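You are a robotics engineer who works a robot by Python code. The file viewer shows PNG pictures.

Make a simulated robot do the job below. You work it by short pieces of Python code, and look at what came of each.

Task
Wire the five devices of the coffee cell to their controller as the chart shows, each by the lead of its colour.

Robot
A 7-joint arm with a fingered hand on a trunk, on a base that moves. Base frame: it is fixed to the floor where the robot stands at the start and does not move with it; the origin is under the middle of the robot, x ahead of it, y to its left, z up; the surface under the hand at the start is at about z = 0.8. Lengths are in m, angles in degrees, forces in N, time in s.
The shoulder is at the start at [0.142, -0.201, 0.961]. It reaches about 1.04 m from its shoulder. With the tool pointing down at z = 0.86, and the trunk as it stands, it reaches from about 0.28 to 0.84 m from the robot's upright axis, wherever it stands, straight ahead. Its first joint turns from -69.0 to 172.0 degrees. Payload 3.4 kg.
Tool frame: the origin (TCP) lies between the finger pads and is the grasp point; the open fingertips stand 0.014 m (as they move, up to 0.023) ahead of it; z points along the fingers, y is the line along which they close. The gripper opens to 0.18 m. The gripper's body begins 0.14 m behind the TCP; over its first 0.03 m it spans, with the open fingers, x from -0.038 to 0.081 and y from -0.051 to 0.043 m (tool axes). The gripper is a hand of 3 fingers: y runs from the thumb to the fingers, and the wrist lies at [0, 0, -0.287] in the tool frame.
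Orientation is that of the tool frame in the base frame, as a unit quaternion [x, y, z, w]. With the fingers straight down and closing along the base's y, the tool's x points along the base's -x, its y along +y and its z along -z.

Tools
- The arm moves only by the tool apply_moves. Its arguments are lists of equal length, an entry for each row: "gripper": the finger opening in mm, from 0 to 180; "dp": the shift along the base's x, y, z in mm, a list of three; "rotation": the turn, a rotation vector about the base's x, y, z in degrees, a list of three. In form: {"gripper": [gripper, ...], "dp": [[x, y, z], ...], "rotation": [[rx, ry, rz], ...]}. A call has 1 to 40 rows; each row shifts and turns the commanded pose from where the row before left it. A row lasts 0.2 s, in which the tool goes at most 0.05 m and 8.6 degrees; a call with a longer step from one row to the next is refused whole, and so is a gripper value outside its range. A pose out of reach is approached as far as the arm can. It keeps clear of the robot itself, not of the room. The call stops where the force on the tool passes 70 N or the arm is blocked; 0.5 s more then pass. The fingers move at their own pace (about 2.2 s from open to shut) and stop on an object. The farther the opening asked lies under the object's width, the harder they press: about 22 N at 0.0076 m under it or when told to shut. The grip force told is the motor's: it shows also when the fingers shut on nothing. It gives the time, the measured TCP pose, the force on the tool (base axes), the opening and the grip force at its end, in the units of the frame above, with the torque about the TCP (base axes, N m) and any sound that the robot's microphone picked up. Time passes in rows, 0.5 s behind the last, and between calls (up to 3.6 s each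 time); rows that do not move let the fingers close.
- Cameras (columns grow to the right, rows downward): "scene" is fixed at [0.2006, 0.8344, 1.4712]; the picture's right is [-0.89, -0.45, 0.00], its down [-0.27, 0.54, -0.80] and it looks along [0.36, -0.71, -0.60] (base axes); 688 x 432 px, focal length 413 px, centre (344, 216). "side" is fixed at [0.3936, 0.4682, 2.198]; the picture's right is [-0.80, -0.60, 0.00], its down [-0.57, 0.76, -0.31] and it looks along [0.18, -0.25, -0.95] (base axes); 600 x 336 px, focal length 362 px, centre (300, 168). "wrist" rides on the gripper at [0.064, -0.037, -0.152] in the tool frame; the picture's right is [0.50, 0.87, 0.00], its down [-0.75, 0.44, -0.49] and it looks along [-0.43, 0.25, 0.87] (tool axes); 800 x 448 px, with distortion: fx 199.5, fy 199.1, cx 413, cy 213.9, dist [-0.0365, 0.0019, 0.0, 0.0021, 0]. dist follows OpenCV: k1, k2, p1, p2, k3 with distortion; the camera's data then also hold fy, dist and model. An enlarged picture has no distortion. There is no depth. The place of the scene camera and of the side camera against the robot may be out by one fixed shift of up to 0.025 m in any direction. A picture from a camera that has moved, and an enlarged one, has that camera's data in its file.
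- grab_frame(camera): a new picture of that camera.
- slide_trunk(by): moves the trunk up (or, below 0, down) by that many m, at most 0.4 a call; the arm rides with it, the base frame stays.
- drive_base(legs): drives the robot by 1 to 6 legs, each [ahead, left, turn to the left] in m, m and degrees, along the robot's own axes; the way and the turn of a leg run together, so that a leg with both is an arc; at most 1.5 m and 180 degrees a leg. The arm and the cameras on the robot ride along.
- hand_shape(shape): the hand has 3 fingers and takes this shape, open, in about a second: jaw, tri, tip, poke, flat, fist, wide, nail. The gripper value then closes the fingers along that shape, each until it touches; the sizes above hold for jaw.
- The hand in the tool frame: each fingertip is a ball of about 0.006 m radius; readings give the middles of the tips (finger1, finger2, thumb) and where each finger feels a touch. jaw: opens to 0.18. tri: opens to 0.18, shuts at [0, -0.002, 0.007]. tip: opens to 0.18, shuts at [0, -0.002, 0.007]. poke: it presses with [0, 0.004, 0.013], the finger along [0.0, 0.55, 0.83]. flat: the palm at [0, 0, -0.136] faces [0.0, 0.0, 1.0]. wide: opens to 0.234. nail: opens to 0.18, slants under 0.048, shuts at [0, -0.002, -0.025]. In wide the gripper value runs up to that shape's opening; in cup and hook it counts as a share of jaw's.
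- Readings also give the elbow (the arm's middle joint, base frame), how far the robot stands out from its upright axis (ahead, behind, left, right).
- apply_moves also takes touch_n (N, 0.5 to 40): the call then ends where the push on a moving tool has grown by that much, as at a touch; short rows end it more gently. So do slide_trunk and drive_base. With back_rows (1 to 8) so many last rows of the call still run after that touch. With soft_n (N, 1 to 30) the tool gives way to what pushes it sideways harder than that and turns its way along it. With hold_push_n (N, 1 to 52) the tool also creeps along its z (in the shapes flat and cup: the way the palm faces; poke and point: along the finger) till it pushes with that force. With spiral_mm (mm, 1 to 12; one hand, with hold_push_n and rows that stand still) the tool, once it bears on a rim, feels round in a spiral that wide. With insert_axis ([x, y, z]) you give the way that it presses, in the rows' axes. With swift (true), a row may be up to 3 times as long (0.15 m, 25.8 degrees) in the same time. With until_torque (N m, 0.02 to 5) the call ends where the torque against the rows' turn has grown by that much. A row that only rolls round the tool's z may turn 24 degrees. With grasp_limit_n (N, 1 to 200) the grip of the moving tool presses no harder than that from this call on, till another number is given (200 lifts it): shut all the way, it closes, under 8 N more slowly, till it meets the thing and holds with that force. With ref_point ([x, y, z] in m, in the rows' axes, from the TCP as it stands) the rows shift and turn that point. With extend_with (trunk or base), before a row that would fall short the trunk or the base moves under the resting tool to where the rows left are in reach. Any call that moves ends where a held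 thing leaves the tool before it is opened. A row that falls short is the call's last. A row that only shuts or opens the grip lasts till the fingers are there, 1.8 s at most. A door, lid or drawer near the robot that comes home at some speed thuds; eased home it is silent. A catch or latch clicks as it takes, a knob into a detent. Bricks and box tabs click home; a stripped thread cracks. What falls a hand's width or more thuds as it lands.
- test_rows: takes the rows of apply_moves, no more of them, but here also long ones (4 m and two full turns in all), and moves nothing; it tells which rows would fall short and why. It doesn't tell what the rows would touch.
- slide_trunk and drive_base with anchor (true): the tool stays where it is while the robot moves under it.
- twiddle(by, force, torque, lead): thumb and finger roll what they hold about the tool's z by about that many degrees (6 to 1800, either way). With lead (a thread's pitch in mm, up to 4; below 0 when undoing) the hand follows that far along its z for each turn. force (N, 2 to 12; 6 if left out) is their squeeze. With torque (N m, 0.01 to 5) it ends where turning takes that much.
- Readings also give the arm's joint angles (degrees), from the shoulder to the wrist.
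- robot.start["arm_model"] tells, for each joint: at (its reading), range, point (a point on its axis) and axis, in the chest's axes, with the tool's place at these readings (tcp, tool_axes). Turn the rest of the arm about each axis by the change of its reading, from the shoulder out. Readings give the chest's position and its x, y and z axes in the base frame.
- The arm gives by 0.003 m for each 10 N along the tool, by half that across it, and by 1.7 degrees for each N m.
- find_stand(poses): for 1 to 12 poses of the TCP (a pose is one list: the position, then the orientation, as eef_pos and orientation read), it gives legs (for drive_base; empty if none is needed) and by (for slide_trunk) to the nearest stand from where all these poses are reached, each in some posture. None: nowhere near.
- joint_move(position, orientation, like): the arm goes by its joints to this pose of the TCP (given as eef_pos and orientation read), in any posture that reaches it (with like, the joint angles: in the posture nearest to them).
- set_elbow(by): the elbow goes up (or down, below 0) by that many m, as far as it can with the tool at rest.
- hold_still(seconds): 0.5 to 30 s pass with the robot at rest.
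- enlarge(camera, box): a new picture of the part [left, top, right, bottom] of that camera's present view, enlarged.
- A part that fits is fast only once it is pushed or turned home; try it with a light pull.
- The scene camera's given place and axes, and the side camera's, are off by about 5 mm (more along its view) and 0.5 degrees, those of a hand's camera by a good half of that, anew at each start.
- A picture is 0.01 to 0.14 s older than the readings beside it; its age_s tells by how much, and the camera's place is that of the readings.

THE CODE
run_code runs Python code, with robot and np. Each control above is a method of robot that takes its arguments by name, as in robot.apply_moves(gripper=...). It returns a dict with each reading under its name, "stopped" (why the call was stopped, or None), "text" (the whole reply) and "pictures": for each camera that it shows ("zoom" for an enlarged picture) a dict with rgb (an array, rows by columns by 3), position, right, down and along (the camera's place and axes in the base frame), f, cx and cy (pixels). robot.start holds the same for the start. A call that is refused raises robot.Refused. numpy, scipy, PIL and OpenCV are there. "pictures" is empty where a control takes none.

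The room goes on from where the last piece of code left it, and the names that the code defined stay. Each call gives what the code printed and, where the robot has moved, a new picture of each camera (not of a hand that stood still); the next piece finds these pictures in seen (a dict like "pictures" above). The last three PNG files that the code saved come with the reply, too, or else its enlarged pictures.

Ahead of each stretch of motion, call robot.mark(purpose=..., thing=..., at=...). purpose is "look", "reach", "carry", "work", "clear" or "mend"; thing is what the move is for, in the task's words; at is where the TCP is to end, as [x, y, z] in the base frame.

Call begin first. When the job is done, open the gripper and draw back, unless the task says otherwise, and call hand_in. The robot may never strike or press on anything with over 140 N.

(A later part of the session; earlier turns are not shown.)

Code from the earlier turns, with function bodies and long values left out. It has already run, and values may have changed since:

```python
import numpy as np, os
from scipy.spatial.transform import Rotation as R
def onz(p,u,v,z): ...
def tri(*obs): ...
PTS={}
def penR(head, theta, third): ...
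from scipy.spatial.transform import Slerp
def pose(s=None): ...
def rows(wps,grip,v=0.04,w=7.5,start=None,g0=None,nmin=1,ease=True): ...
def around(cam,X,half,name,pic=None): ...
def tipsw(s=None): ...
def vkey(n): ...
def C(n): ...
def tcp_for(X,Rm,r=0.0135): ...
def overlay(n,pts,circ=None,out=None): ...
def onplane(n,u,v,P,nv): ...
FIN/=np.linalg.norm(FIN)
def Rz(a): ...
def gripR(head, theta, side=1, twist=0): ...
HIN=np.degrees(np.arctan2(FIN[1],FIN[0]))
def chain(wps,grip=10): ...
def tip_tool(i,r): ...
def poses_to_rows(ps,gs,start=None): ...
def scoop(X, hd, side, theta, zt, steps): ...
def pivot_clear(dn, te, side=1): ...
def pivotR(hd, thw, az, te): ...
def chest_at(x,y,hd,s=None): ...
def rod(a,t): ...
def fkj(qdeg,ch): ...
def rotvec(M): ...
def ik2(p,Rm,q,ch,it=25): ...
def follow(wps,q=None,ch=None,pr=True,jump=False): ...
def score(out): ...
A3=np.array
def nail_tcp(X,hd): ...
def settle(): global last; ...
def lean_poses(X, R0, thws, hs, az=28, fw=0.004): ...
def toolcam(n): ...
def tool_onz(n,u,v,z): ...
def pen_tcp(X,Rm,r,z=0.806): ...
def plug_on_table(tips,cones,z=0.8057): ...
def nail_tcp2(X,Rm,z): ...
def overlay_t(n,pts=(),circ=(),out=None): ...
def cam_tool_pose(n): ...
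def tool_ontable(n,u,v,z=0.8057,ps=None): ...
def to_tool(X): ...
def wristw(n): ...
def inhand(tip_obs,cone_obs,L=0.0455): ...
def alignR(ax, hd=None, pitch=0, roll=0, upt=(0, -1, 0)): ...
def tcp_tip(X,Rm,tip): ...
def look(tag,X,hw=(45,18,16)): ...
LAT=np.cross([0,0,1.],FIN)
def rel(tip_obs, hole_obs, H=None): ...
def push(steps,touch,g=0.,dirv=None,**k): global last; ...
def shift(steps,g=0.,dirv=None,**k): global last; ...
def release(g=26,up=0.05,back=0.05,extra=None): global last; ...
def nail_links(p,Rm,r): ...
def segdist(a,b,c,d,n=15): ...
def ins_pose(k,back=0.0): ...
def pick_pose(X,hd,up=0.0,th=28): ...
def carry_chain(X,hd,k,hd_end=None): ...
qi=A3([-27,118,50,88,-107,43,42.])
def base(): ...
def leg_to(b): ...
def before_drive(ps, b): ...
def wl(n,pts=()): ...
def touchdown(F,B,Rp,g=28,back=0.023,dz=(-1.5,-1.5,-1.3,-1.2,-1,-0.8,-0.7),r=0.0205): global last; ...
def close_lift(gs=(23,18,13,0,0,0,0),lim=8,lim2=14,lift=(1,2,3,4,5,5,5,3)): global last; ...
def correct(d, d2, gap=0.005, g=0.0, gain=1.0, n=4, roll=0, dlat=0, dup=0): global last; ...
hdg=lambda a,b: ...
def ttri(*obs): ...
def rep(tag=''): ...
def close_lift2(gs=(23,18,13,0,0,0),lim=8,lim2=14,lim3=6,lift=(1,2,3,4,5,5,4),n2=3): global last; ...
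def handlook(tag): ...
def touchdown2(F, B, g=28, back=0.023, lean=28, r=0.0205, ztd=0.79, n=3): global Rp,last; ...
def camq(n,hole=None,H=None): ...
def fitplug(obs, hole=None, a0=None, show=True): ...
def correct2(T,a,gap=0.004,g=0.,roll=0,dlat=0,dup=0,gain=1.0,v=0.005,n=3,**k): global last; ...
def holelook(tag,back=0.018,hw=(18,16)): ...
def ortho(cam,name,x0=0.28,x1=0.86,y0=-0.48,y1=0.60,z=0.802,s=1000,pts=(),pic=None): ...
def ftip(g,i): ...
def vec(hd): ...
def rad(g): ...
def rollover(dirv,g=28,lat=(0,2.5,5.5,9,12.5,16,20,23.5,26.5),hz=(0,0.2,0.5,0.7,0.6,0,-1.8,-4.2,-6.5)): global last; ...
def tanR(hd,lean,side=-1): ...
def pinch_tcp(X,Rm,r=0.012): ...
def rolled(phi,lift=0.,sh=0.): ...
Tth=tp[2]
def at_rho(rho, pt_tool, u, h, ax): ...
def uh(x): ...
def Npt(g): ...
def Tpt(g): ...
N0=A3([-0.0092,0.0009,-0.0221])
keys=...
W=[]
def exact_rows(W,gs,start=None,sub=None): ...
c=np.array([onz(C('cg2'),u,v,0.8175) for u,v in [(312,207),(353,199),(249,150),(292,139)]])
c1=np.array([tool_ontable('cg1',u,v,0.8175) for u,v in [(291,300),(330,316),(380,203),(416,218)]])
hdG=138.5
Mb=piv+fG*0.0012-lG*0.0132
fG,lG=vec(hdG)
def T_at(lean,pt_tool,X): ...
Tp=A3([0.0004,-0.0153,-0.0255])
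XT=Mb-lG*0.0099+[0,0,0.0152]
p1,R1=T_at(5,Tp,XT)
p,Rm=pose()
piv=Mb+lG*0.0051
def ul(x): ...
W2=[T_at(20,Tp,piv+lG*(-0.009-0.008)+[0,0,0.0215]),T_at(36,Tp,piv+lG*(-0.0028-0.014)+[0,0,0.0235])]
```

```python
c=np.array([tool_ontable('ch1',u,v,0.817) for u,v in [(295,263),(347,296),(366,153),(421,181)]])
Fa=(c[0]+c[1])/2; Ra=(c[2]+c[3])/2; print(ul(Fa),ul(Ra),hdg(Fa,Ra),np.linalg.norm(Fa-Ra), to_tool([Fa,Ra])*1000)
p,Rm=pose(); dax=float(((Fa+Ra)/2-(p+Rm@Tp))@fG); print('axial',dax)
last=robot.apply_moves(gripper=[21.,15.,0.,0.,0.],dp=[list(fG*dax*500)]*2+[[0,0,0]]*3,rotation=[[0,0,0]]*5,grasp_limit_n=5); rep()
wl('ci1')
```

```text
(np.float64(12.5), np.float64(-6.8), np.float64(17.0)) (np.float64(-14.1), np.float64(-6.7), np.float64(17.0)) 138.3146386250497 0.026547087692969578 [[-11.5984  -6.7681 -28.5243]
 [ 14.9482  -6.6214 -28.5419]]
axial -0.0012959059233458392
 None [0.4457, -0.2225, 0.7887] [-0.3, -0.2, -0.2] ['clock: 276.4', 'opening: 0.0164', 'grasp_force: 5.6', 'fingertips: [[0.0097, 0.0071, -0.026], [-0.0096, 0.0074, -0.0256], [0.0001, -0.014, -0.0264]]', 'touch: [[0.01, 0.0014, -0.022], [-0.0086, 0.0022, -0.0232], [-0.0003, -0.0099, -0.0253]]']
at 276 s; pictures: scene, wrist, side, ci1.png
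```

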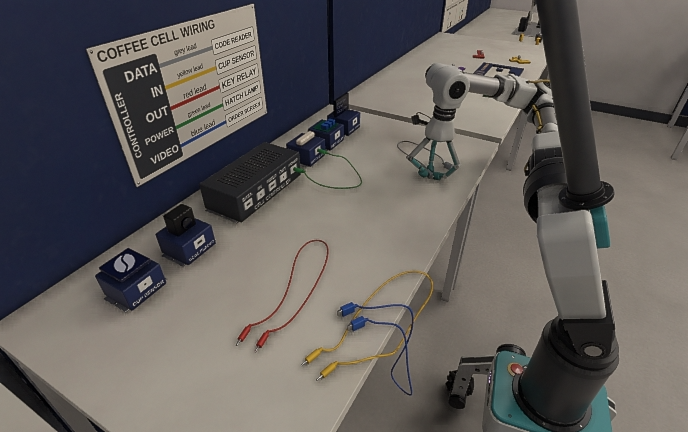

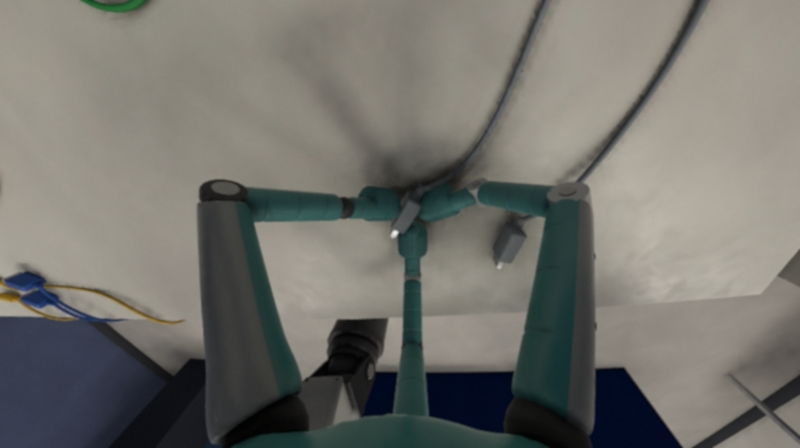

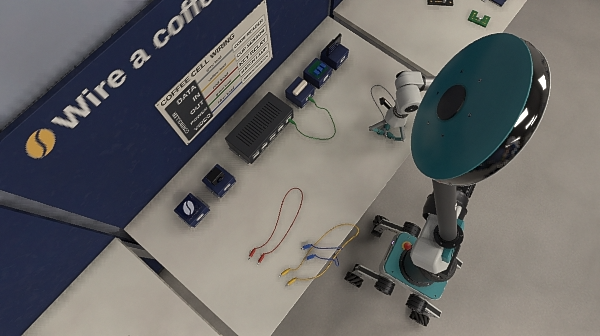

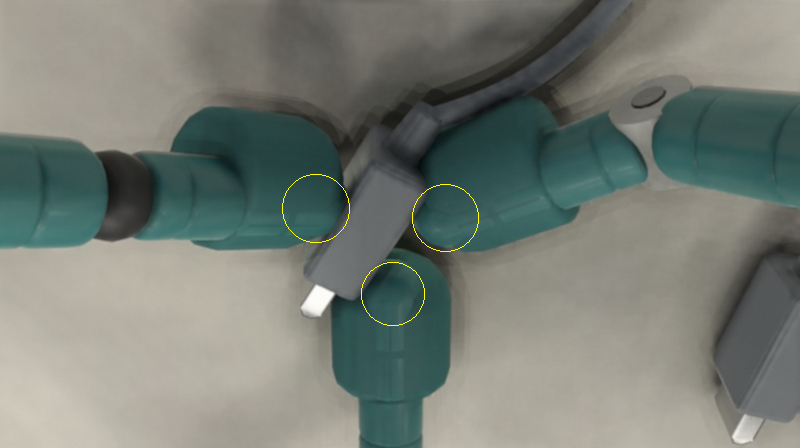

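```python
p,Rm=pose(); FOOT=A3([0,0.001,-0.0108]); piv=p+Rm@FOOT; print(piv); piv[2]=0.8
W=[T_at(20,FOOT,piv+[0,0,0.002]),T_at(35,FOOT,piv+[0,0,0.002])]
last=robot.apply_moves(**rows(W,0,v=0.01,w=6.5)); rep()
last=robot.apply_moves(gripper=[0.]*5,dp=[[0,0,-0.9]]*5,rotation=[[0,0,0]]*5,touch_n=1.5); rep()
p,Rm=pose(); print([ul(x) for x in tipsw()],ul(p+Rm@FOOT))
wl('cj1'); around('scene',piv,20,'cj2'); around('side',piv,18,'cj3')
```

```text
[ 0.4444 -0.2239  0.7994]
 None [0.45, -0.2171, 0.7942] [-0.3, 0.6, 0.1] ['clock: 278.3', 'opening: 0.0161', 'grasp_force: 5.3', 'fingertips: [[0.0114, 0.0067, -0.0268], [-0.0101, 0.0064, -0.0256], [-0.0002, -0.0154, -0.025]]', 'touch: [[0.0098, 0.0006, -0.0228], [-0.0094, 0.001, -0.0215], [-0.0001, -0.011, -0.0246]]']
 stopped in row 4: the force on the tool changed by as much as was asked; the commanded pose now lies on the row's line, as far along as the tool got [0.451, -0.2189, 0.7927] [-1.0, 0.7, 1.8] ['clock: 279.6', 'opening: 0.0161', 'grasp_force: 5.2', 'fingertips: [[0.0114, 0.006, -0.026], [-0.0101, 0.0064, -0.0256], [-0.0002, -0.0154, -0.025]]', 'touch: [[0.0091, 0.0011, -0.0216], [-0.0087, 0.001, -0.0215], [-0.0007, -0.0111, -0.0249]]']
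[(np.float64(-12.9), np.float64(11.7), np.float64(10.6)), (np.float64(8.6), np.float64(11.7), np.float64(10.1)), (np.float64(-1.4), np.float64(-6.5), np.float64(22.0))] (np.float64(-1.6), np.float64(-1.1), np.float64(1.0))
at 280 s; pictures: scene, wrist, side, cj1.png, cj2.png, cj3.png
```

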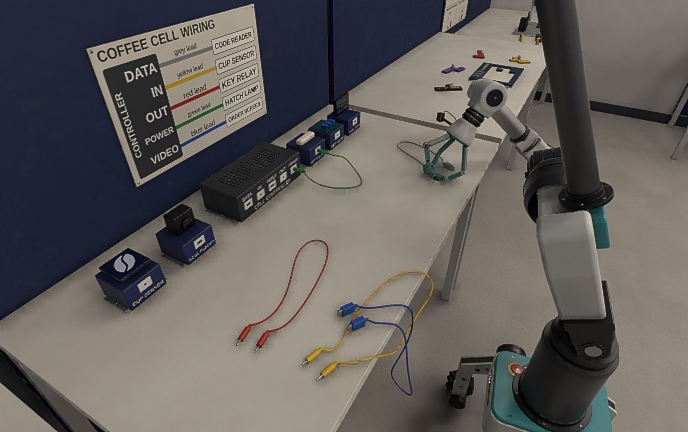

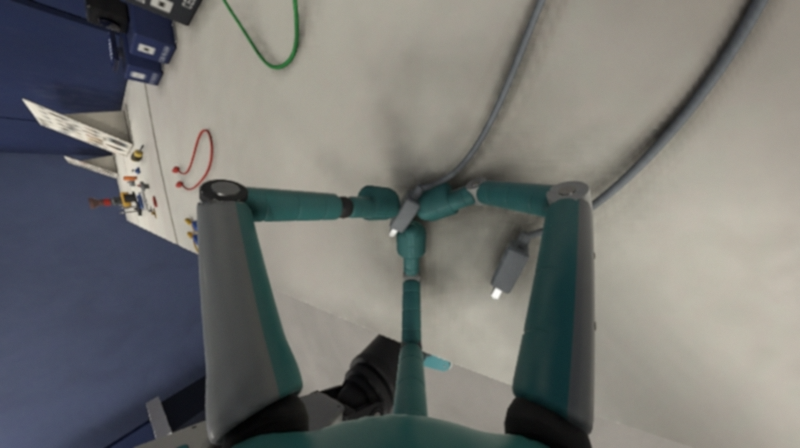

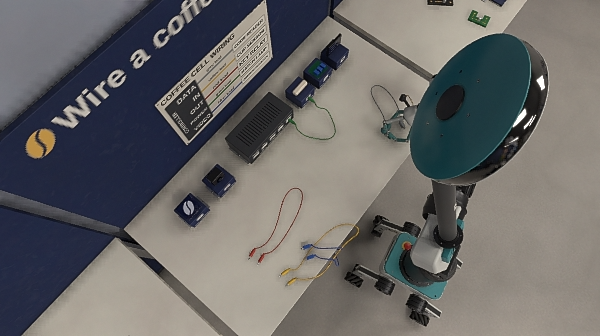

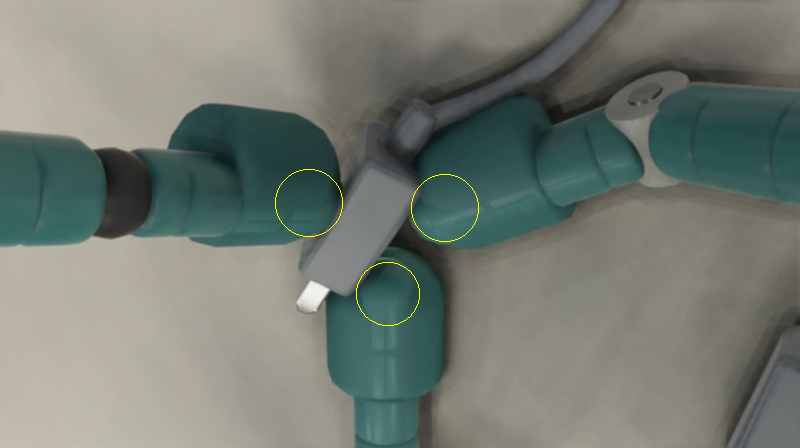

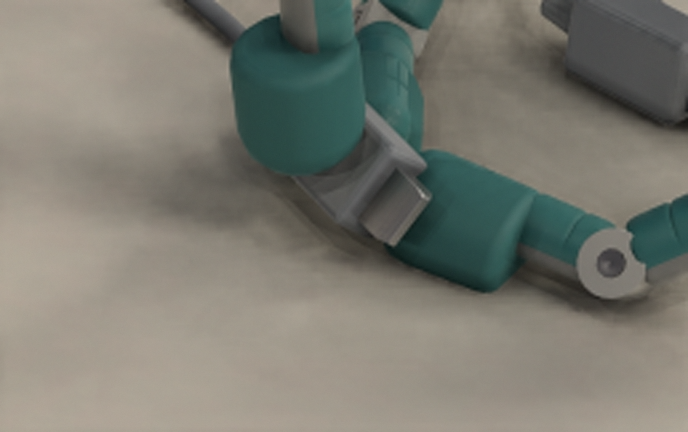

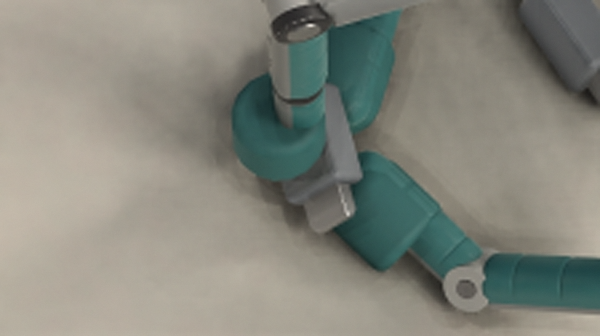

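```python
p,Rm=pose(); T0=p+Rm@A3([0,-0.0154,-0.025]); Tp2=A3([0,-0.0169,-0.0249])
def TK(lean,du,dh,da=0.): return T_at(lean,Tp2,T0+lG*du/1000+fG*da/1000+A3([0,0,dh/1000]))
KS=[TK(31,1.2,-1.0),TK(25,3.8,-2.0),TK(20,6.8,-3.0),TK(15,10,-4.0),TK(10,13.3,-5.2)]
for a,b in KS: print([ul(a+b@ftip(20,i)) for i in (0,2)])
rw=exact_rows(KS[:3],[20,20,20],sub=[2,2,2]); rw['gripper'][0]=0.
last=robot.apply_moves(**rw); rep()
wl('ck1'); around('scene',piv,20,'ck2'); around('side',piv,18,'ck3')
```

```text
[(np.float64(-15.8), np.float64(16.1), np.float64(7.8)), (np.float64(-1.6), np.float64(-5.0), np.float64(20.5))]
[(np.float64(-15.8), np.float64(19.9), np.float64(9.1)), (np.float64(-1.6), np.float64(-2.4), np.float64(19.5))]
[(np.float64(-15.8), np.float64(23.8), np.float64(10.2)), (np.float64(-1.6), np.float64(0.7), np.float64(18.6))]
[(np.float64(-15.8), np.float64(27.7), np.float64(11.2)), (np.float64(-1.6), np.float64(3.9), np.float64(17.6))]
[(np.float64(-15.8), np.float64(31.5), np.float64(12.2)), (np.float64(-1.6), np.float64(7.2), np.float64(16.4))]
 None [0.4403, -0.229, 0.7899] [1.0, -0.1, 0.2] ['clock: 281.2', 'opening: 0.0202', 'grasp_force: 0.0', 'fingertips: [[0.0121, 0.007, -0.0257], [-0.0115, 0.0083, -0.0253], [0.0006, -0.0167, -0.025]]']
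at 281 s; pictures: scene, wrist, side, ck1.png, ck2.png, ck3.png
```

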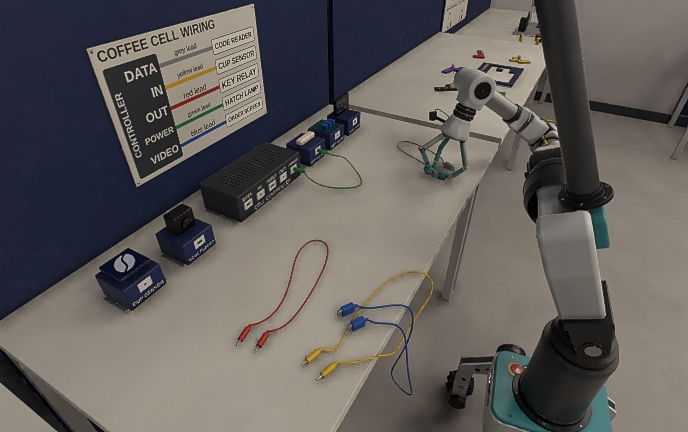

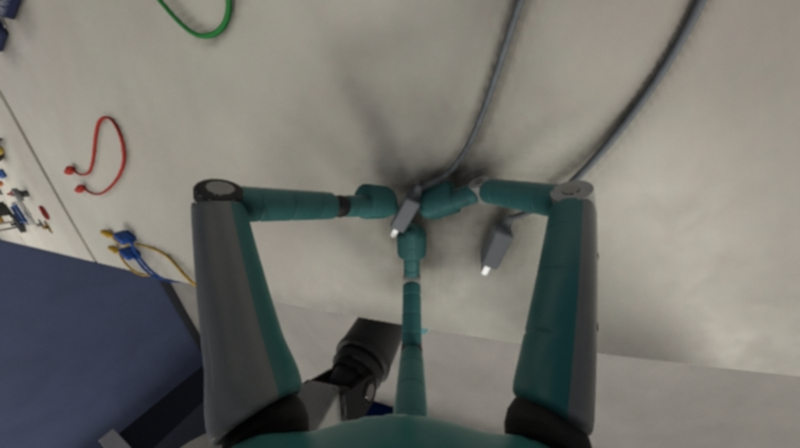

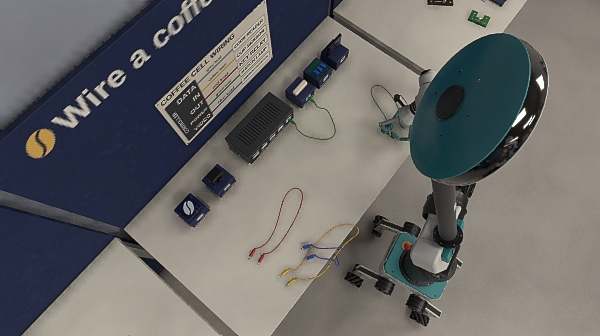

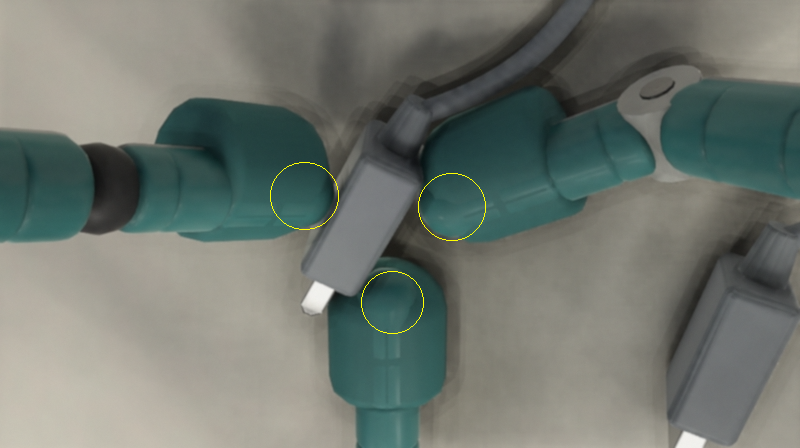

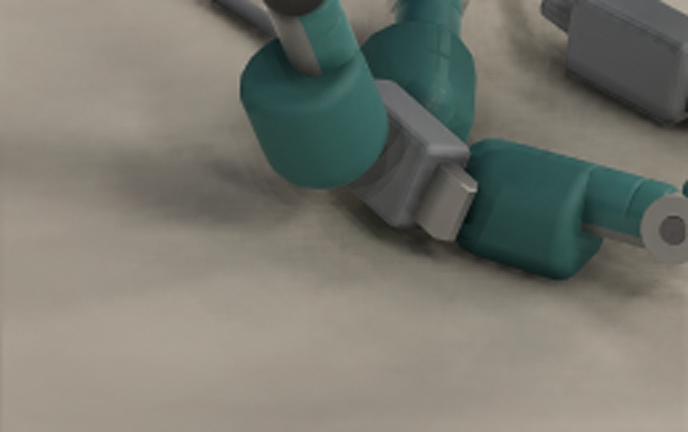

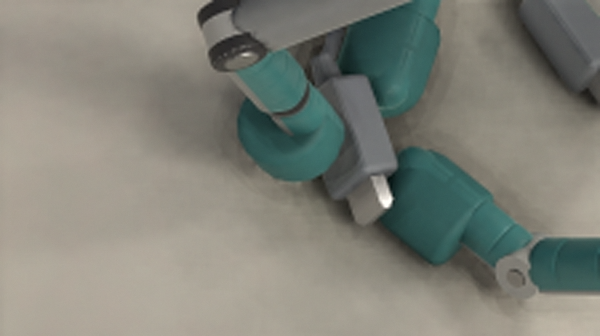

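```python
print(qi); print([k for k in PTS]); print(last['text'])
around('scene',A3([0.84,0.12,0.879]),48,'cl2'); around('side',A3([0.84,0.12,0.879]),50,'cl3'); around('scene',PTS['CODE']+[0.02,0,0.02],36,'cl4')
```

```text
[ -27.  118.   50.   88. -107.   43.   42.]
['DATA', 'IN', 'VIDEO', 'OUT', 'POWER', 'LAMP', 'RELAY', 'SCREEN', 'CODE', 'CUP', 'G1c', 'G2c', 'N1t', 'N1c', 'N2t', 'N2c', 'R1t', 'R1c', 'R2t', 'R2c', 'Y1t', 'Y1c', 'Y2t', 'Y2c', 'B1c', 'B2c', 'chTL', 'chTR', 'chBL', 'chBR']
clock: 281.2
eef_pos: [0.4403, -0.229, 0.7899]
orientation: [0.92, -0.348, 0.063, -0.166]
ft_force: [1.0, -0.1, 0.2]
moment: [-0.03, 0.02, 0.02]
opening: 0.0202
grasp_force: 0.0
shape: nail
fingertips: [[0.0121, 0.007, -0.0257], [-0.0115, 0.0083, -0.0253], [0.0006, -0.0167, -0.025]]
joint angles: [1.7, 70.9, 53.2, 129.1, -81.4, 103.6, -11.8]
elbow: [0.1493, -0.4958, 0.8588]
joints allow a turn about the tool's z of: [180.0, -160.0]
trunk travel left (down, up): [-0.075, 0.467]
robot x, y, heading: [-0.0356, 0.0592, 7.0]
stands out: [0.489, 0.258, 0.259, 0.654]
chest position: [0.089, 0.0687, 0.9687]
chest axes: [[0.9031, 0.1115, -0.4148], [-0.12, 0.9928, 0.0058], [0.4124, 0.0445, 0.9099]]
at 281 s; pictures: cl2.png, cl3.png, cl4.png
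```

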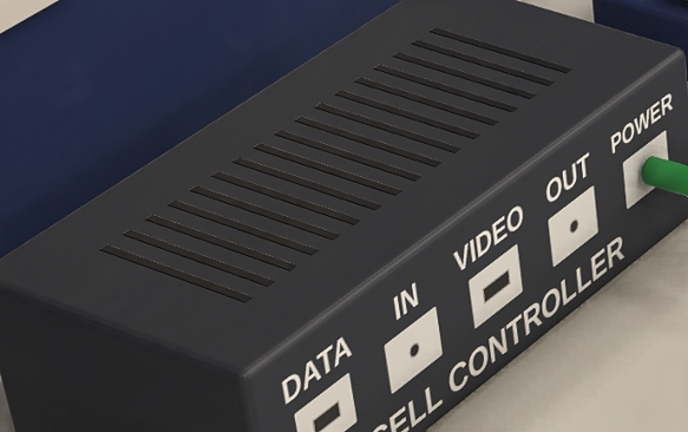

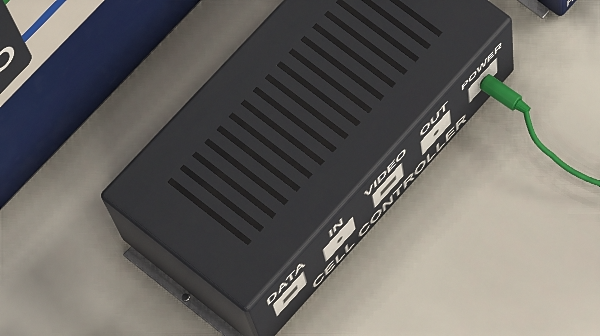

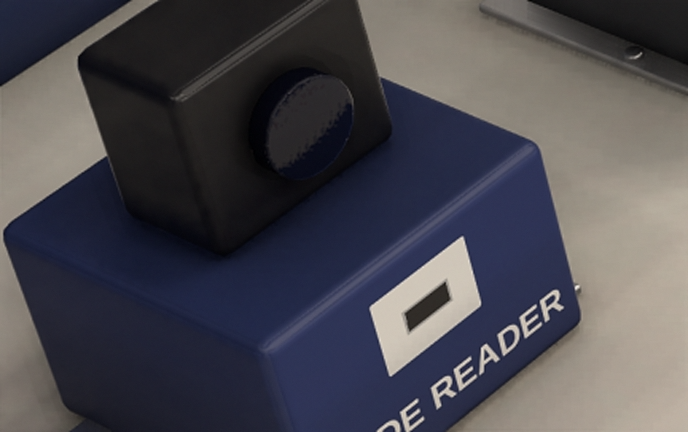

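```python
cFL,r=tri((C('cl2'),243,372),(C('cl3'),247,304)); print(cFL,r)
cFR,r=tri((C('cl2'),681,50),(C('cl3'),510,18)); print(cFR,r, hdg(cFL,cFR))
hc,r=tri((C('cl2'),327,417),(C('cl3'),290,295)); print(hc,r,PTS['DATA'],(cFL-PTS['DATA'])@FIN,(cFR-PTS['POWER'])@FIN)
v0,r=tri((C('cl2'),248,299),(C('cl3'),248,242)); print('vent',v0,r)
ZT=0.879
def fpose(X,hd,lean,h,r=0.011,roll=0):
    # hand pose with the middle of the two finger tips at X, height h
    Rr=penR(hd,lean,'thumb')
    if roll: Rr=R.from_rotvec(vec(hd)[0]*np.radians(roll)).as_matrix()@Rr
    return A3([X[0],X[1],h])-Rr@A3([0,0.5*r,-0.025]),Rr
Xtop=PTS['DATA']+FIN*0.014-LAT*0.02
def ins_flat(k,back,th=50): return fpose(PTS[k]-FIN*(0.0235+back),HIN,th,0.842,0.0155)
chainA=[fpose([0.62,0.12],30,45,0.91),fpose(Xtop,HIN,45,0.91),fpose(Xtop,HIN,45,0.896,roll=-20),fpose(Xtop,HIN,50,0.888),fpose(Xtop-FIN*0.06+LAT*0.05,HIN,50,0.90),ins_flat('CODE',0.04),ins_flat('CODE',-0.006),ins_flat('CODE',0.06),
        fpose([0.62,0.18],-60,45,0.89),fpose([0.55,-0.02],-120,45,0.815),fpose([0.64,0.06],-60,45,0.89),fpose(Xtop,HIN,45,0.896),ins_flat('DATA',0.04),ins_flat('DATA',-0.006)]
res=[]
for bx in (-0.10,-0.06,-0.02):
  for by in (0.35,0.45,0.55,0.65):
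    for bh in (-20,-10,0,10,20):
        o=follow(chainA,qi,chest_at(bx,by,bh),False,True); res.append((round(score(o)),bx,by,bh,round(score(o[:8]))))
print(sorted(res)[::-1][:10]); print(sorted(res,key=lambda r:-r[4])[:8])
```

```text
[0.8101 0.215  0.8754] [0.2, 0.2]
[ 0.7967 -0.0499  0.8776] [0.1, 0.1] 87.09361875170839
[0.8028 0.1857 0.8395] [0.2, 0.2] [0.8035 0.1849 0.8388] 0.005361618509983238 0.003242957284414713
vent [0.8351 0.1816 0.8788] [0.4, 0.4]
[(18, -0.1, 0.65, 10, 26), (16, -0.02, 0.65, 0, 20), (16, -0.06, 0.65, 0, 16), (14, -0.1, 0.55, 10, 18), (13, -0.06, 0.65, 10, 31), (13, -0.06, 0.55, 10, 22), (11, -0.02, 0.55, 10, 25), (11, -0.02, 0.55, 0, 11), (11, -0.02, 0.45, 10, 14), (11, -0.06, 0.45, 10, 12)]
[(13, -0.06, 0.65, 10, 31), (4, -0.1, 0.55, 20, 28), (10, -0.06, 0.45, 20, 27), (1, -0.02, 0.65, 10, 27), (18, -0.1, 0.65, 10, 26), (-210, -0.06, 0.55, 20, 26), (11, -0.02, 0.55, 10, 25), (-12, -0.1, 0.65, 20, 24)]
at 281 s; pictures: none, as the robot has not moved
```

```python
p,Rm=pose(); ft=p+Rm@A3([0,0.0005,-0.011]); Mb=ft-lG*0.0051; Mb[2]=0.8; print(ul(ft))
Fg=Mb+fG*0.0135
pp,Rp=fpose(Fg-fG*0.022,hdG,45,0.8160)
mid=Slerp([0,1],R.from_matrix([Rm,Rp]))(0.5).as_matrix()
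c0=p+Rm@A3([0,0,-0.025]); c1=pp+Rp@A3([0,0,-0.025]); cm=(c0+c1)/2; cm[2]=0.842
wps=[(p+[0,0,0.014]-lG*0.003,Rm),(cm-mid@A3([0,0,-0.025]),mid),(pp+[0,0,0.010],Rp)]
t=robot.test_rows(**chain(wps+[(pp,Rp)],28))['text'];print(t)
if 'every row' in t:
    robot.mark(purpose='reach',thing='grey lead, first plug',at=list(pp))
    last=robot.apply_moves(**rows(wps,27,v=0.012,w=8)); rep()
    wl('cm1',[Fg+[0,0,0.018]]); around('scene',Mb,18,'cm2')
```

```text
(np.float64(-0.3), np.float64(10.8), np.float64(0.0))
every row is in reach
fingertips at the last pose, as now bent (base frame): [[0.456, -0.227, 0.816], [0.44, -0.245, 0.815], [0.435, -0.224, 0.832]]
 None [0.4314, -0.2207, 0.8123] [0.2, 0.4, -0.6] ['clock: 284.7', 'opening: 0.0271', 'grasp_force: 0.2', 'fingertips: [[0.0172, 0.01, -0.025], [-0.017, 0.0103, -0.0247], [0.0001, -0.0202, -0.024]]']
at 285 s; pictures: scene, wrist, side, cm1.png, cm2.png
```

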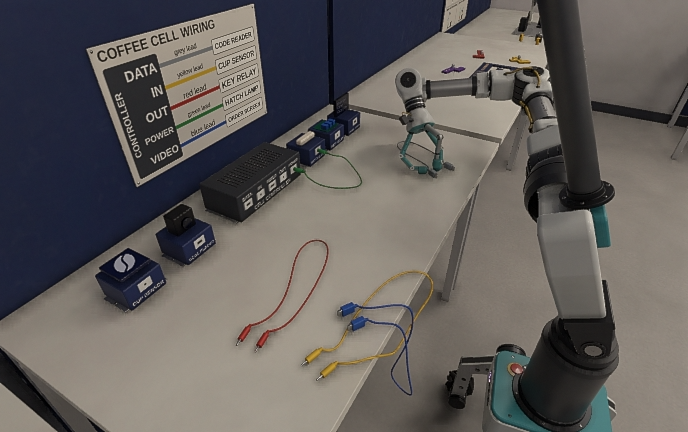

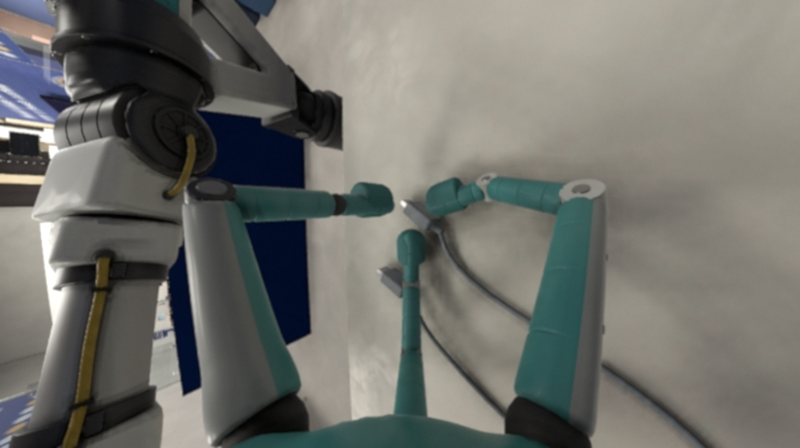

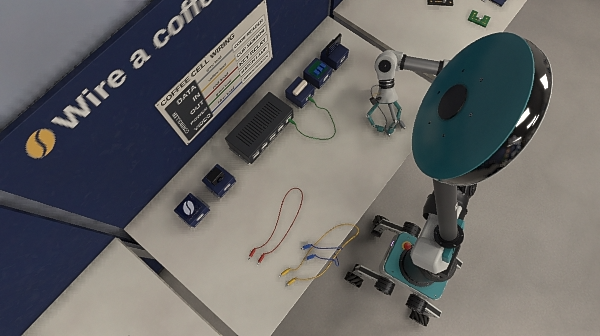

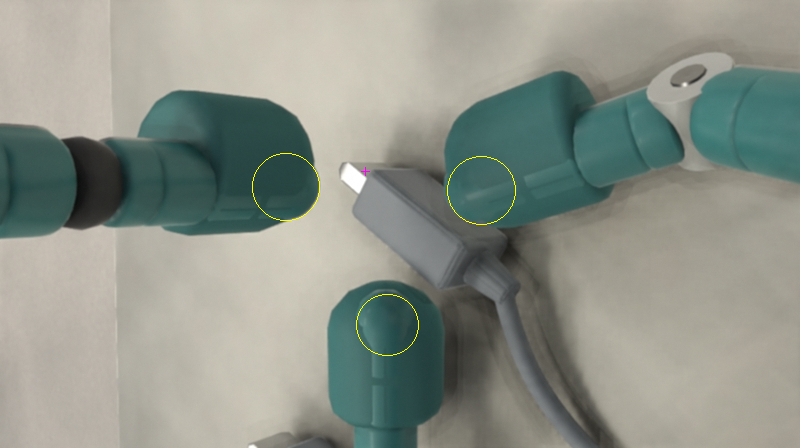

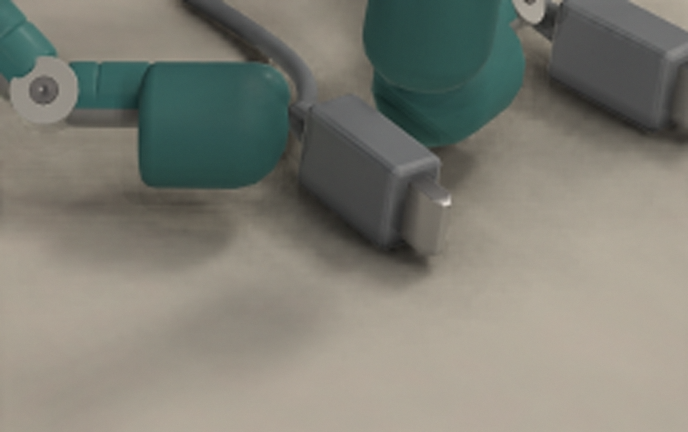

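```python
def topface(n,px,z):
    c=np.array([tool_ontable(n,u,v,z) for u,v in px]); Fa=(c[0]+c[1])/2; Ra=(c[2]+c[3])/2
    print('len',round(np.linalg.norm(Fa-Ra)*1000,1),'width',round(np.linalg.norm(c[0]-c[1])*1000,1),round(np.linalg.norm(c[2]-c[3])*1000,1),'heading',round(hdg(Fa,Ra),1),Fa.round(4))
    return Fa,Ra,hdg(Fa,Ra)
Fa,Ra,hdG=topface('cm1',[(353,210),(377,170),(441,289),(466,247)],0.817); fG,lG=vec(hdG)
pp,Rp=fpose((Fa+Ra)/2-fG*0.0075,hdG,45,0.8158); p,Rm=pose(); print((pp-p)*1000)
last=robot.apply_moves(**rows([(pp+[0,0,0.004],Rp),(pp,Rp)],24,v=0.005,w=4),touch_n=2.5); rep()
last=robot.apply_moves(gripper=[19.,13.,0.,0.,0.],dp=[[0,0,0]]*5,rotation=[[0,0,0]]*5,grasp_limit_n=8); rep()
robot.mark(purpose='carry',thing='grey plug, to the top of the controller to turn it flat',at=list(fpose(Xtop,HIN,45,0.896)[0]))
last=robot.apply_moves(gripper=[0.]*6,dp=[[0,0,z] for z in (1.5,3,5,7,7,4)],rotation=[[0,0,0]]*6); rep()
handlook('cn')
```

```text
len 26.5 width 10.6 10.2 heading 143.7 [ 0.4295 -0.2233  0.817 ]
[ -2.5773  -2.0584 -10.2886]
 None [0.428, -0.2222, 0.8015] [-0.3, -0.6, 0.7] ['clock: 286.2', 'opening: 0.0236', 'grasp_force: 0.1', 'fingertips: [[0.0153, 0.0093, -0.024], [-0.0168, 0.0081, -0.0251], [0.0004, -0.018, -0.0246]]']
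 None [0.428, -0.2222, 0.8014] [-0.4, 0.0, -0.7] ['clock: 288.3', 'opening: 0.0125', 'grasp_force: 8.1', 'fingertips: [[0.0111, 0.0024, -0.0256], [-0.0122, 0.0041, -0.0261], [0.0005, -0.0081, -0.0294]]', 'touch: [[0.0056, 0.0038, -0.0212], [-0.0056, 0.0052, -0.0215], -]']
 None [0.4288, -0.2229, 0.8286] [0.0, -0.2, 0.1] ['clock: 289.9', 'opening: 0.0125', 'grasp_force: 8.6', 'fingertips: [[0.0111, 0.0024, -0.0256], [-0.0122, 0.0041, -0.0261], [0.0005, -0.0081, -0.0294]]', 'touch: [[0.0051, 0.0035, -0.0208], [-0.0062, 0.005, -0.021], [0.0032, -0.0057, -0.021]]']
at 290 s; pictures: scene, wrist, side, cn1.png, cn2.png, cn3.png
```

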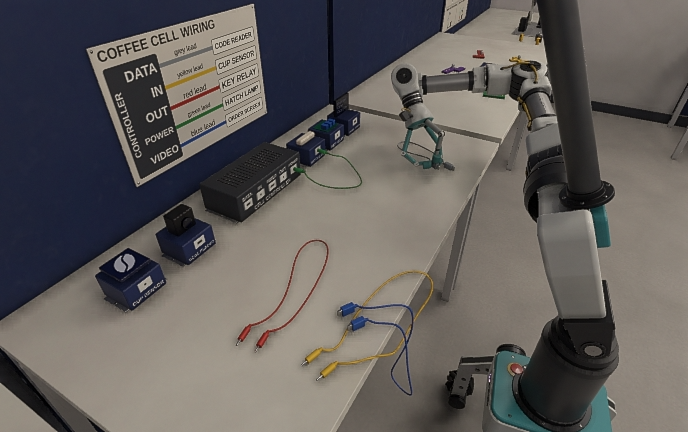

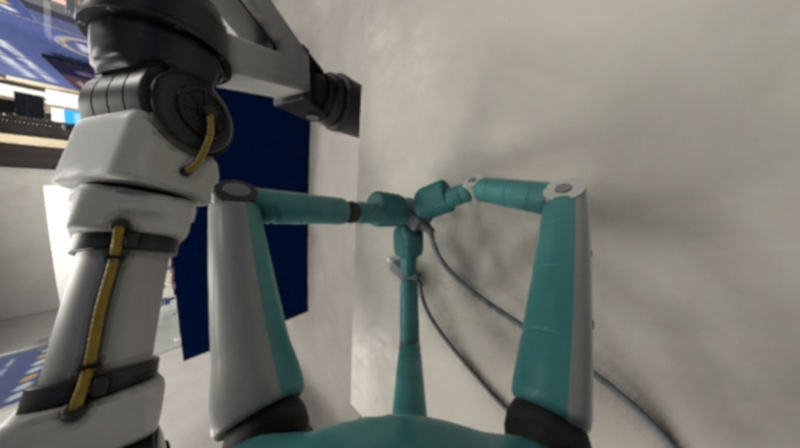

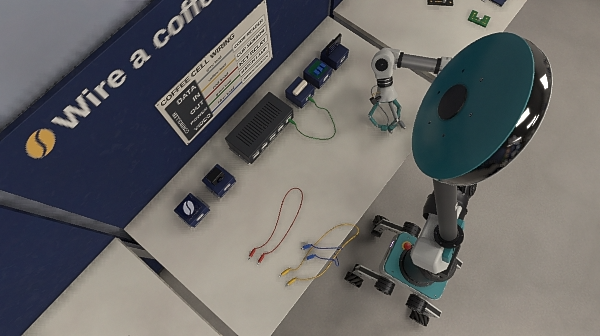

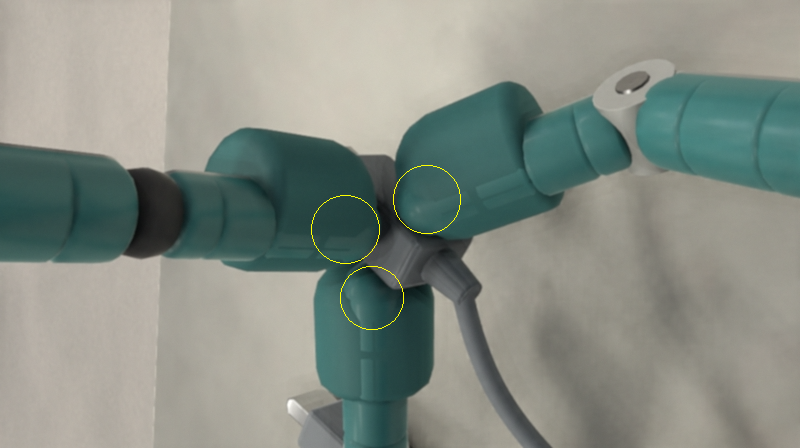

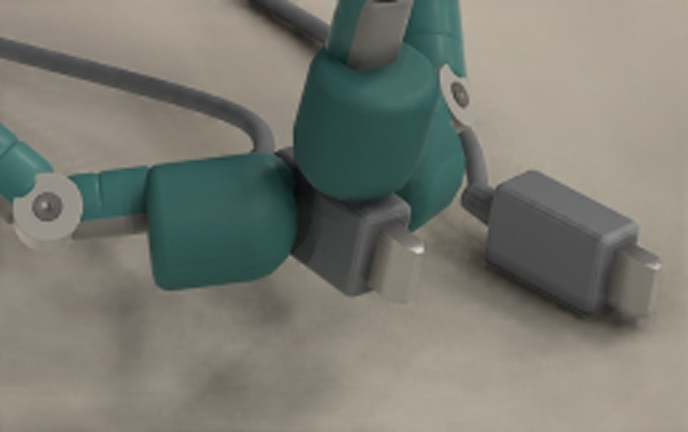

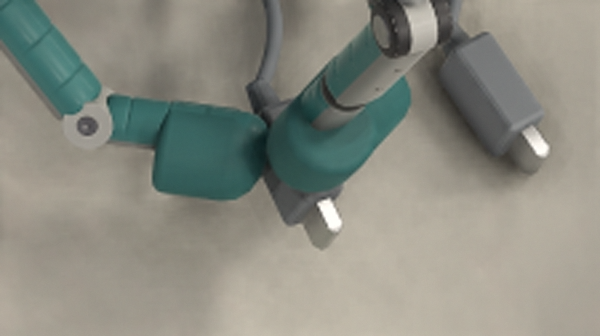

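```python
S2=[-0.06,0.62,8.]
P1=fpose([0.49,-0.17],120,45,0.865); P2=fpose([0.545,-0.11],85,45,0.87)
b0=base(); Sm=[b0[0]-0.009,b0[1]+0.20,b0[2]]
o=follow([P1,P2]); q1=o[-1][0]
P3=(P2[0]+A3([-0.009,0.20,0]),P2[1]); q=q1
for s in np.linspace(0,1,6):
    bb=A3(Sm)+(A3(S2)-Sm)*s; o=follow([P3],q,chest_at(*bb),False,True); q=o[-1][0]
print(q.round(0),o[-1][1],o[-1][2])
follow(chainA,q,chest_at(*S2))
t=robot.test_rows(**chain([P1,P2],0))['text']; print(t)
```

```text
[  -7.  106.   26.   99.  -33.   90. -101.] err 0.0 margin 16 elbow [ 0.25 -0.48  1.05] wrist [ 0.58 -0.33  1.05]
[  1. 101.  24. 110. -40.  63. -65.] err 0.0 margin 33 elbow [ 0.23 -0.49  1.03] wrist [ 0.53 -0.29  1.06]
[   9.   98.    9.   51.  -38.  107. -108.] 1.7037292057676298e-15 8.148695676034151
[ 19.  77.  42.  81. -83.  86. -35.] err 0.0 margin 11 elbow [0.17 0.07 0.89] wrist [0.46 0.03 1.1 ]
[ -8. 120.  20.  70. -64.  40.   4.] err 0.0 margin 27 elbow [0.28 0.13 1.12] wrist [0.64 0.17 1.1 ]
[ -7. 129.  15.  76. -86.  39.  19.] err 0.0 margin 18 elbow [0.3  0.17 1.16] wrist [0.64 0.24 1.07]
[ -9. 114.  24.  75. -76.  35.  11.] err 0.0 margin 26 elbow [0.27 0.11 1.09] wrist [0.62 0.17 1.06]
[  6. 112.  18.  91. -91.  42.  28.] err 0.0 margin 34 elbow [0.23 0.1  1.1 ] wrist [0.56 0.22 1.07]
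[  -9.  124.   28.  105. -110.   42.   65.] err 0.0 margin 23 elbow [0.29 0.15 1.14] wrist [0.55 0.37 1.02]
[ -16.  127.   33.   95. -106.   40.   59.] err 0.0 margin 20 elbow [0.32 0.17 1.13] wrist [0.6  0.37 1.02]
[ -10.  119.   34.  109. -113.   48.   64.] err 0.0 margin 24 elbow [0.28 0.13 1.11] wrist [0.53 0.37 1.02]
[   2.  118.   29.  105. -109.   91.   95.] err 0.0 margin 24 elbow [0.25 0.12 1.13] wrist [0.53 0.34 1.08]
[-13. 122.  14.  67. -95.  97. 118.] err 0.0 margin 18 elbow [0.3  0.14 1.11] wrist [0.64 0.14 1.  ]
[  14.  116.   10.   93. -109.   78.   81.] err 0.0 margin 22 elbow [0.21 0.11 1.13] wrist [0.55 0.22 1.08]
[-15. 115.  33.  70. -75.  44.   7.] err 0.0 margin 32 elbow [0.28 0.12 1.09] wrist [0.64 0.17 1.09]
[   3.   99.   24.   94. -101.   45.   25.] err 0.0 margin 39 elbow [0.21 0.07 1.02] wrist [0.54 0.2  1.02]
[ -7. 109.  24.  85. -90.  35.  23.] err 0.0 margin 38 elbow [0.25 0.1  1.07] wrist [0.59 0.19 1.02]
every row is in reach
fingertips at the last pose, as now bent (base frame): [[0.556, -0.11, 0.873], [0.533, -0.108, 0.873], [0.546, -0.103, 0.883]]
at 290 s; pictures: scene, wrist, side
```

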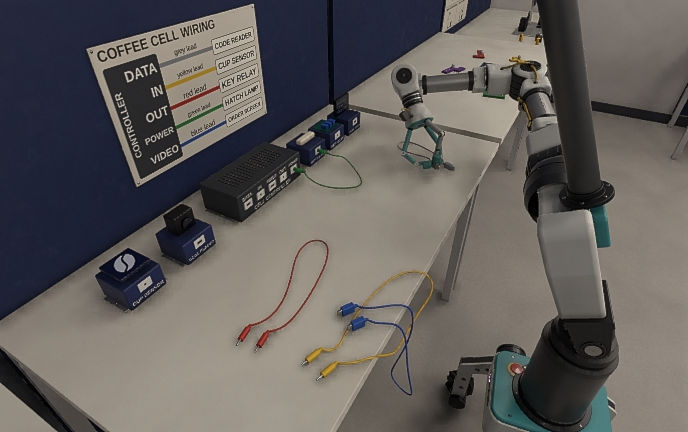

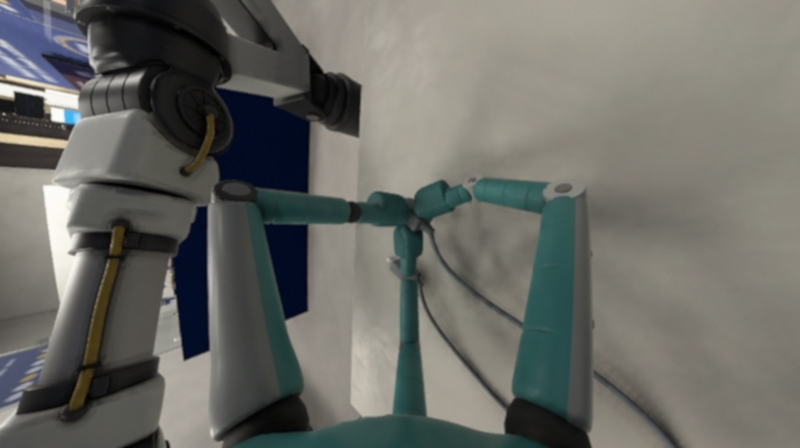

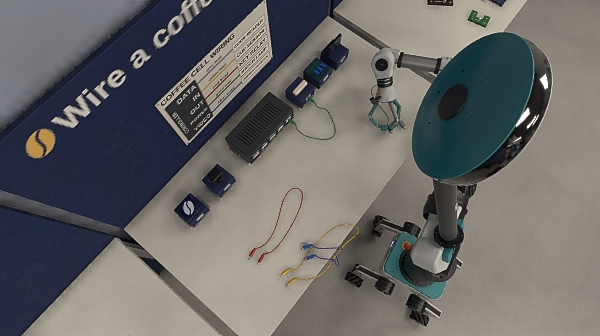

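```python
P1=fpose([0.49,-0.17],112,45,0.865); P2=fpose([0.545,-0.11],60,45,0.87)
last=robot.apply_moves(**rows([P1,P2],0,v=0.025,w=8),grasp_limit_n=6.5); rep()
if last['stopped'] and 'left the tool' in last['stopped'] and 'touch:' in last['text']:
    last=robot.apply_moves(**rows([P2],0,v=0.025,w=8)); rep()
if 'touch:' in last['text']:
    last=robot.drive_base(legs=[leg_to(Sm)]); rep(); print(base())
```

```text
stopped in row 3: the held thing left the tool; the commanded pose is now the measured one [0.4362, -0.2118, 0.8329] [0.8, 0.1, 0.2] ['clock: 290.9', 'opening: 0.0124', 'grasp_force: 7.0', 'fingertips: [[0.0111, 0.0024, -0.0256], [-0.0122, 0.0041, -0.0261], [-0.0008, -0.009, -0.0272]]', 'touch: [[0.006, 0.0039, -0.0214], [-0.0063, 0.005, -0.0208], -]']
 None [0.553, -0.0923, 0.8567] [-0.3, -0.7, 0.2] ['clock: 294.3', 'opening: 0.0123', 'grasp_force: 6.3', 'fingertips: [[0.0111, 0.0024, -0.0256], [-0.0102, 0.0043, -0.0261], [-0.0008, -0.009, -0.0272]]', 'touch: [[0.0053, 0.004, -0.021], [-0.0052, 0.0047, -0.0207], -]']
 None [0.5451, 0.1075, 0.8558] [-0.2, -0.5, -0.7] ['clock: 302.2', 'opening: 0.0123', 'grasp_force: 6.5', 'fingertips: [[0.0111, 0.0024, -0.0256], [-0.0102, 0.0043, -0.0261], [-0.0008, -0.009, -0.0272]]', 'touch: [[0.0063, 0.0039, -0.0211], [-0.0062, 0.0048, -0.0212], -]']
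[-0.0499  0.264   7.    ]
at 302 s; pictures: scene, wrist, side
```

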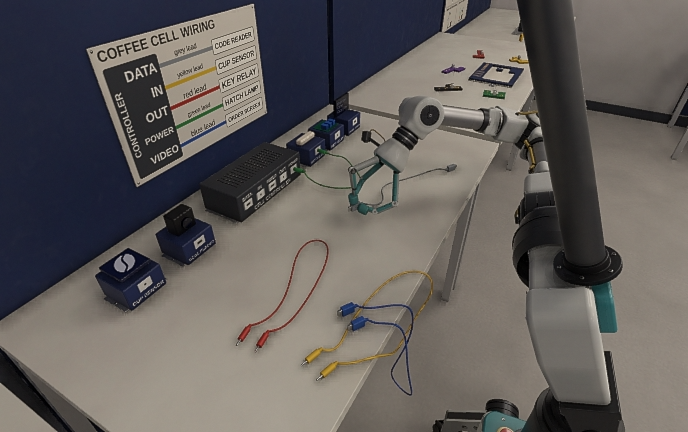

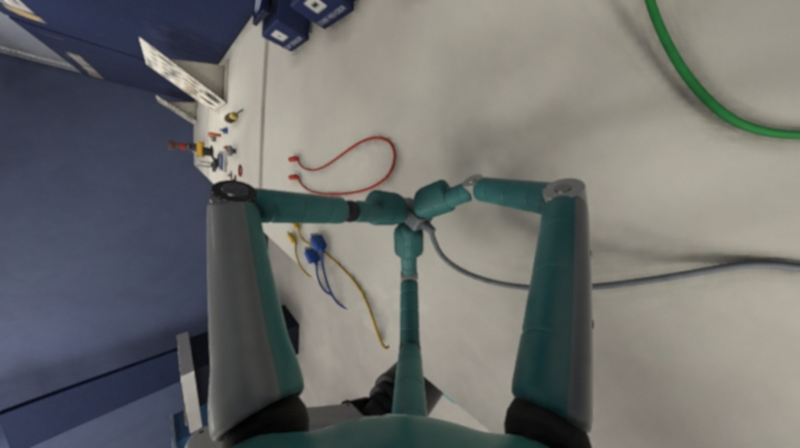

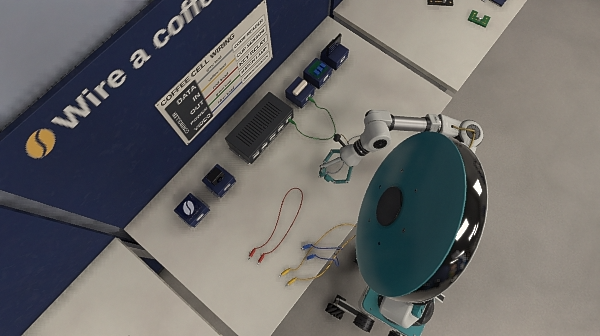

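```python
last=robot.drive_base(legs=[leg_to(S2)],anchor=True); rep(); print(base(),last['joint angles'])
ortho('scene','o1'); handlook('co')
```

```text
None [0.5438, 0.104, 0.8555] [0.3, -0.1, 0.0] ['clock: 312.0', 'opening: 0.0123', 'grasp_force: 6.5', 'fingertips: [[0.0111, 0.0024, -0.0256], [-0.0102, 0.0043, -0.0261], [-0.0008, -0.009, -0.0272]]', 'touch: [[0.0056, 0.0035, -0.0207], [-0.0064, 0.0051, -0.0209], -]']
[-0.0585  0.6119  8.    ] [7.6, 74.6, 51.4, 70.6, -70.8, 105.8, -69.9]
at 315 s; pictures: scene, wrist, side, co1.png, co2.png, co3.png
```

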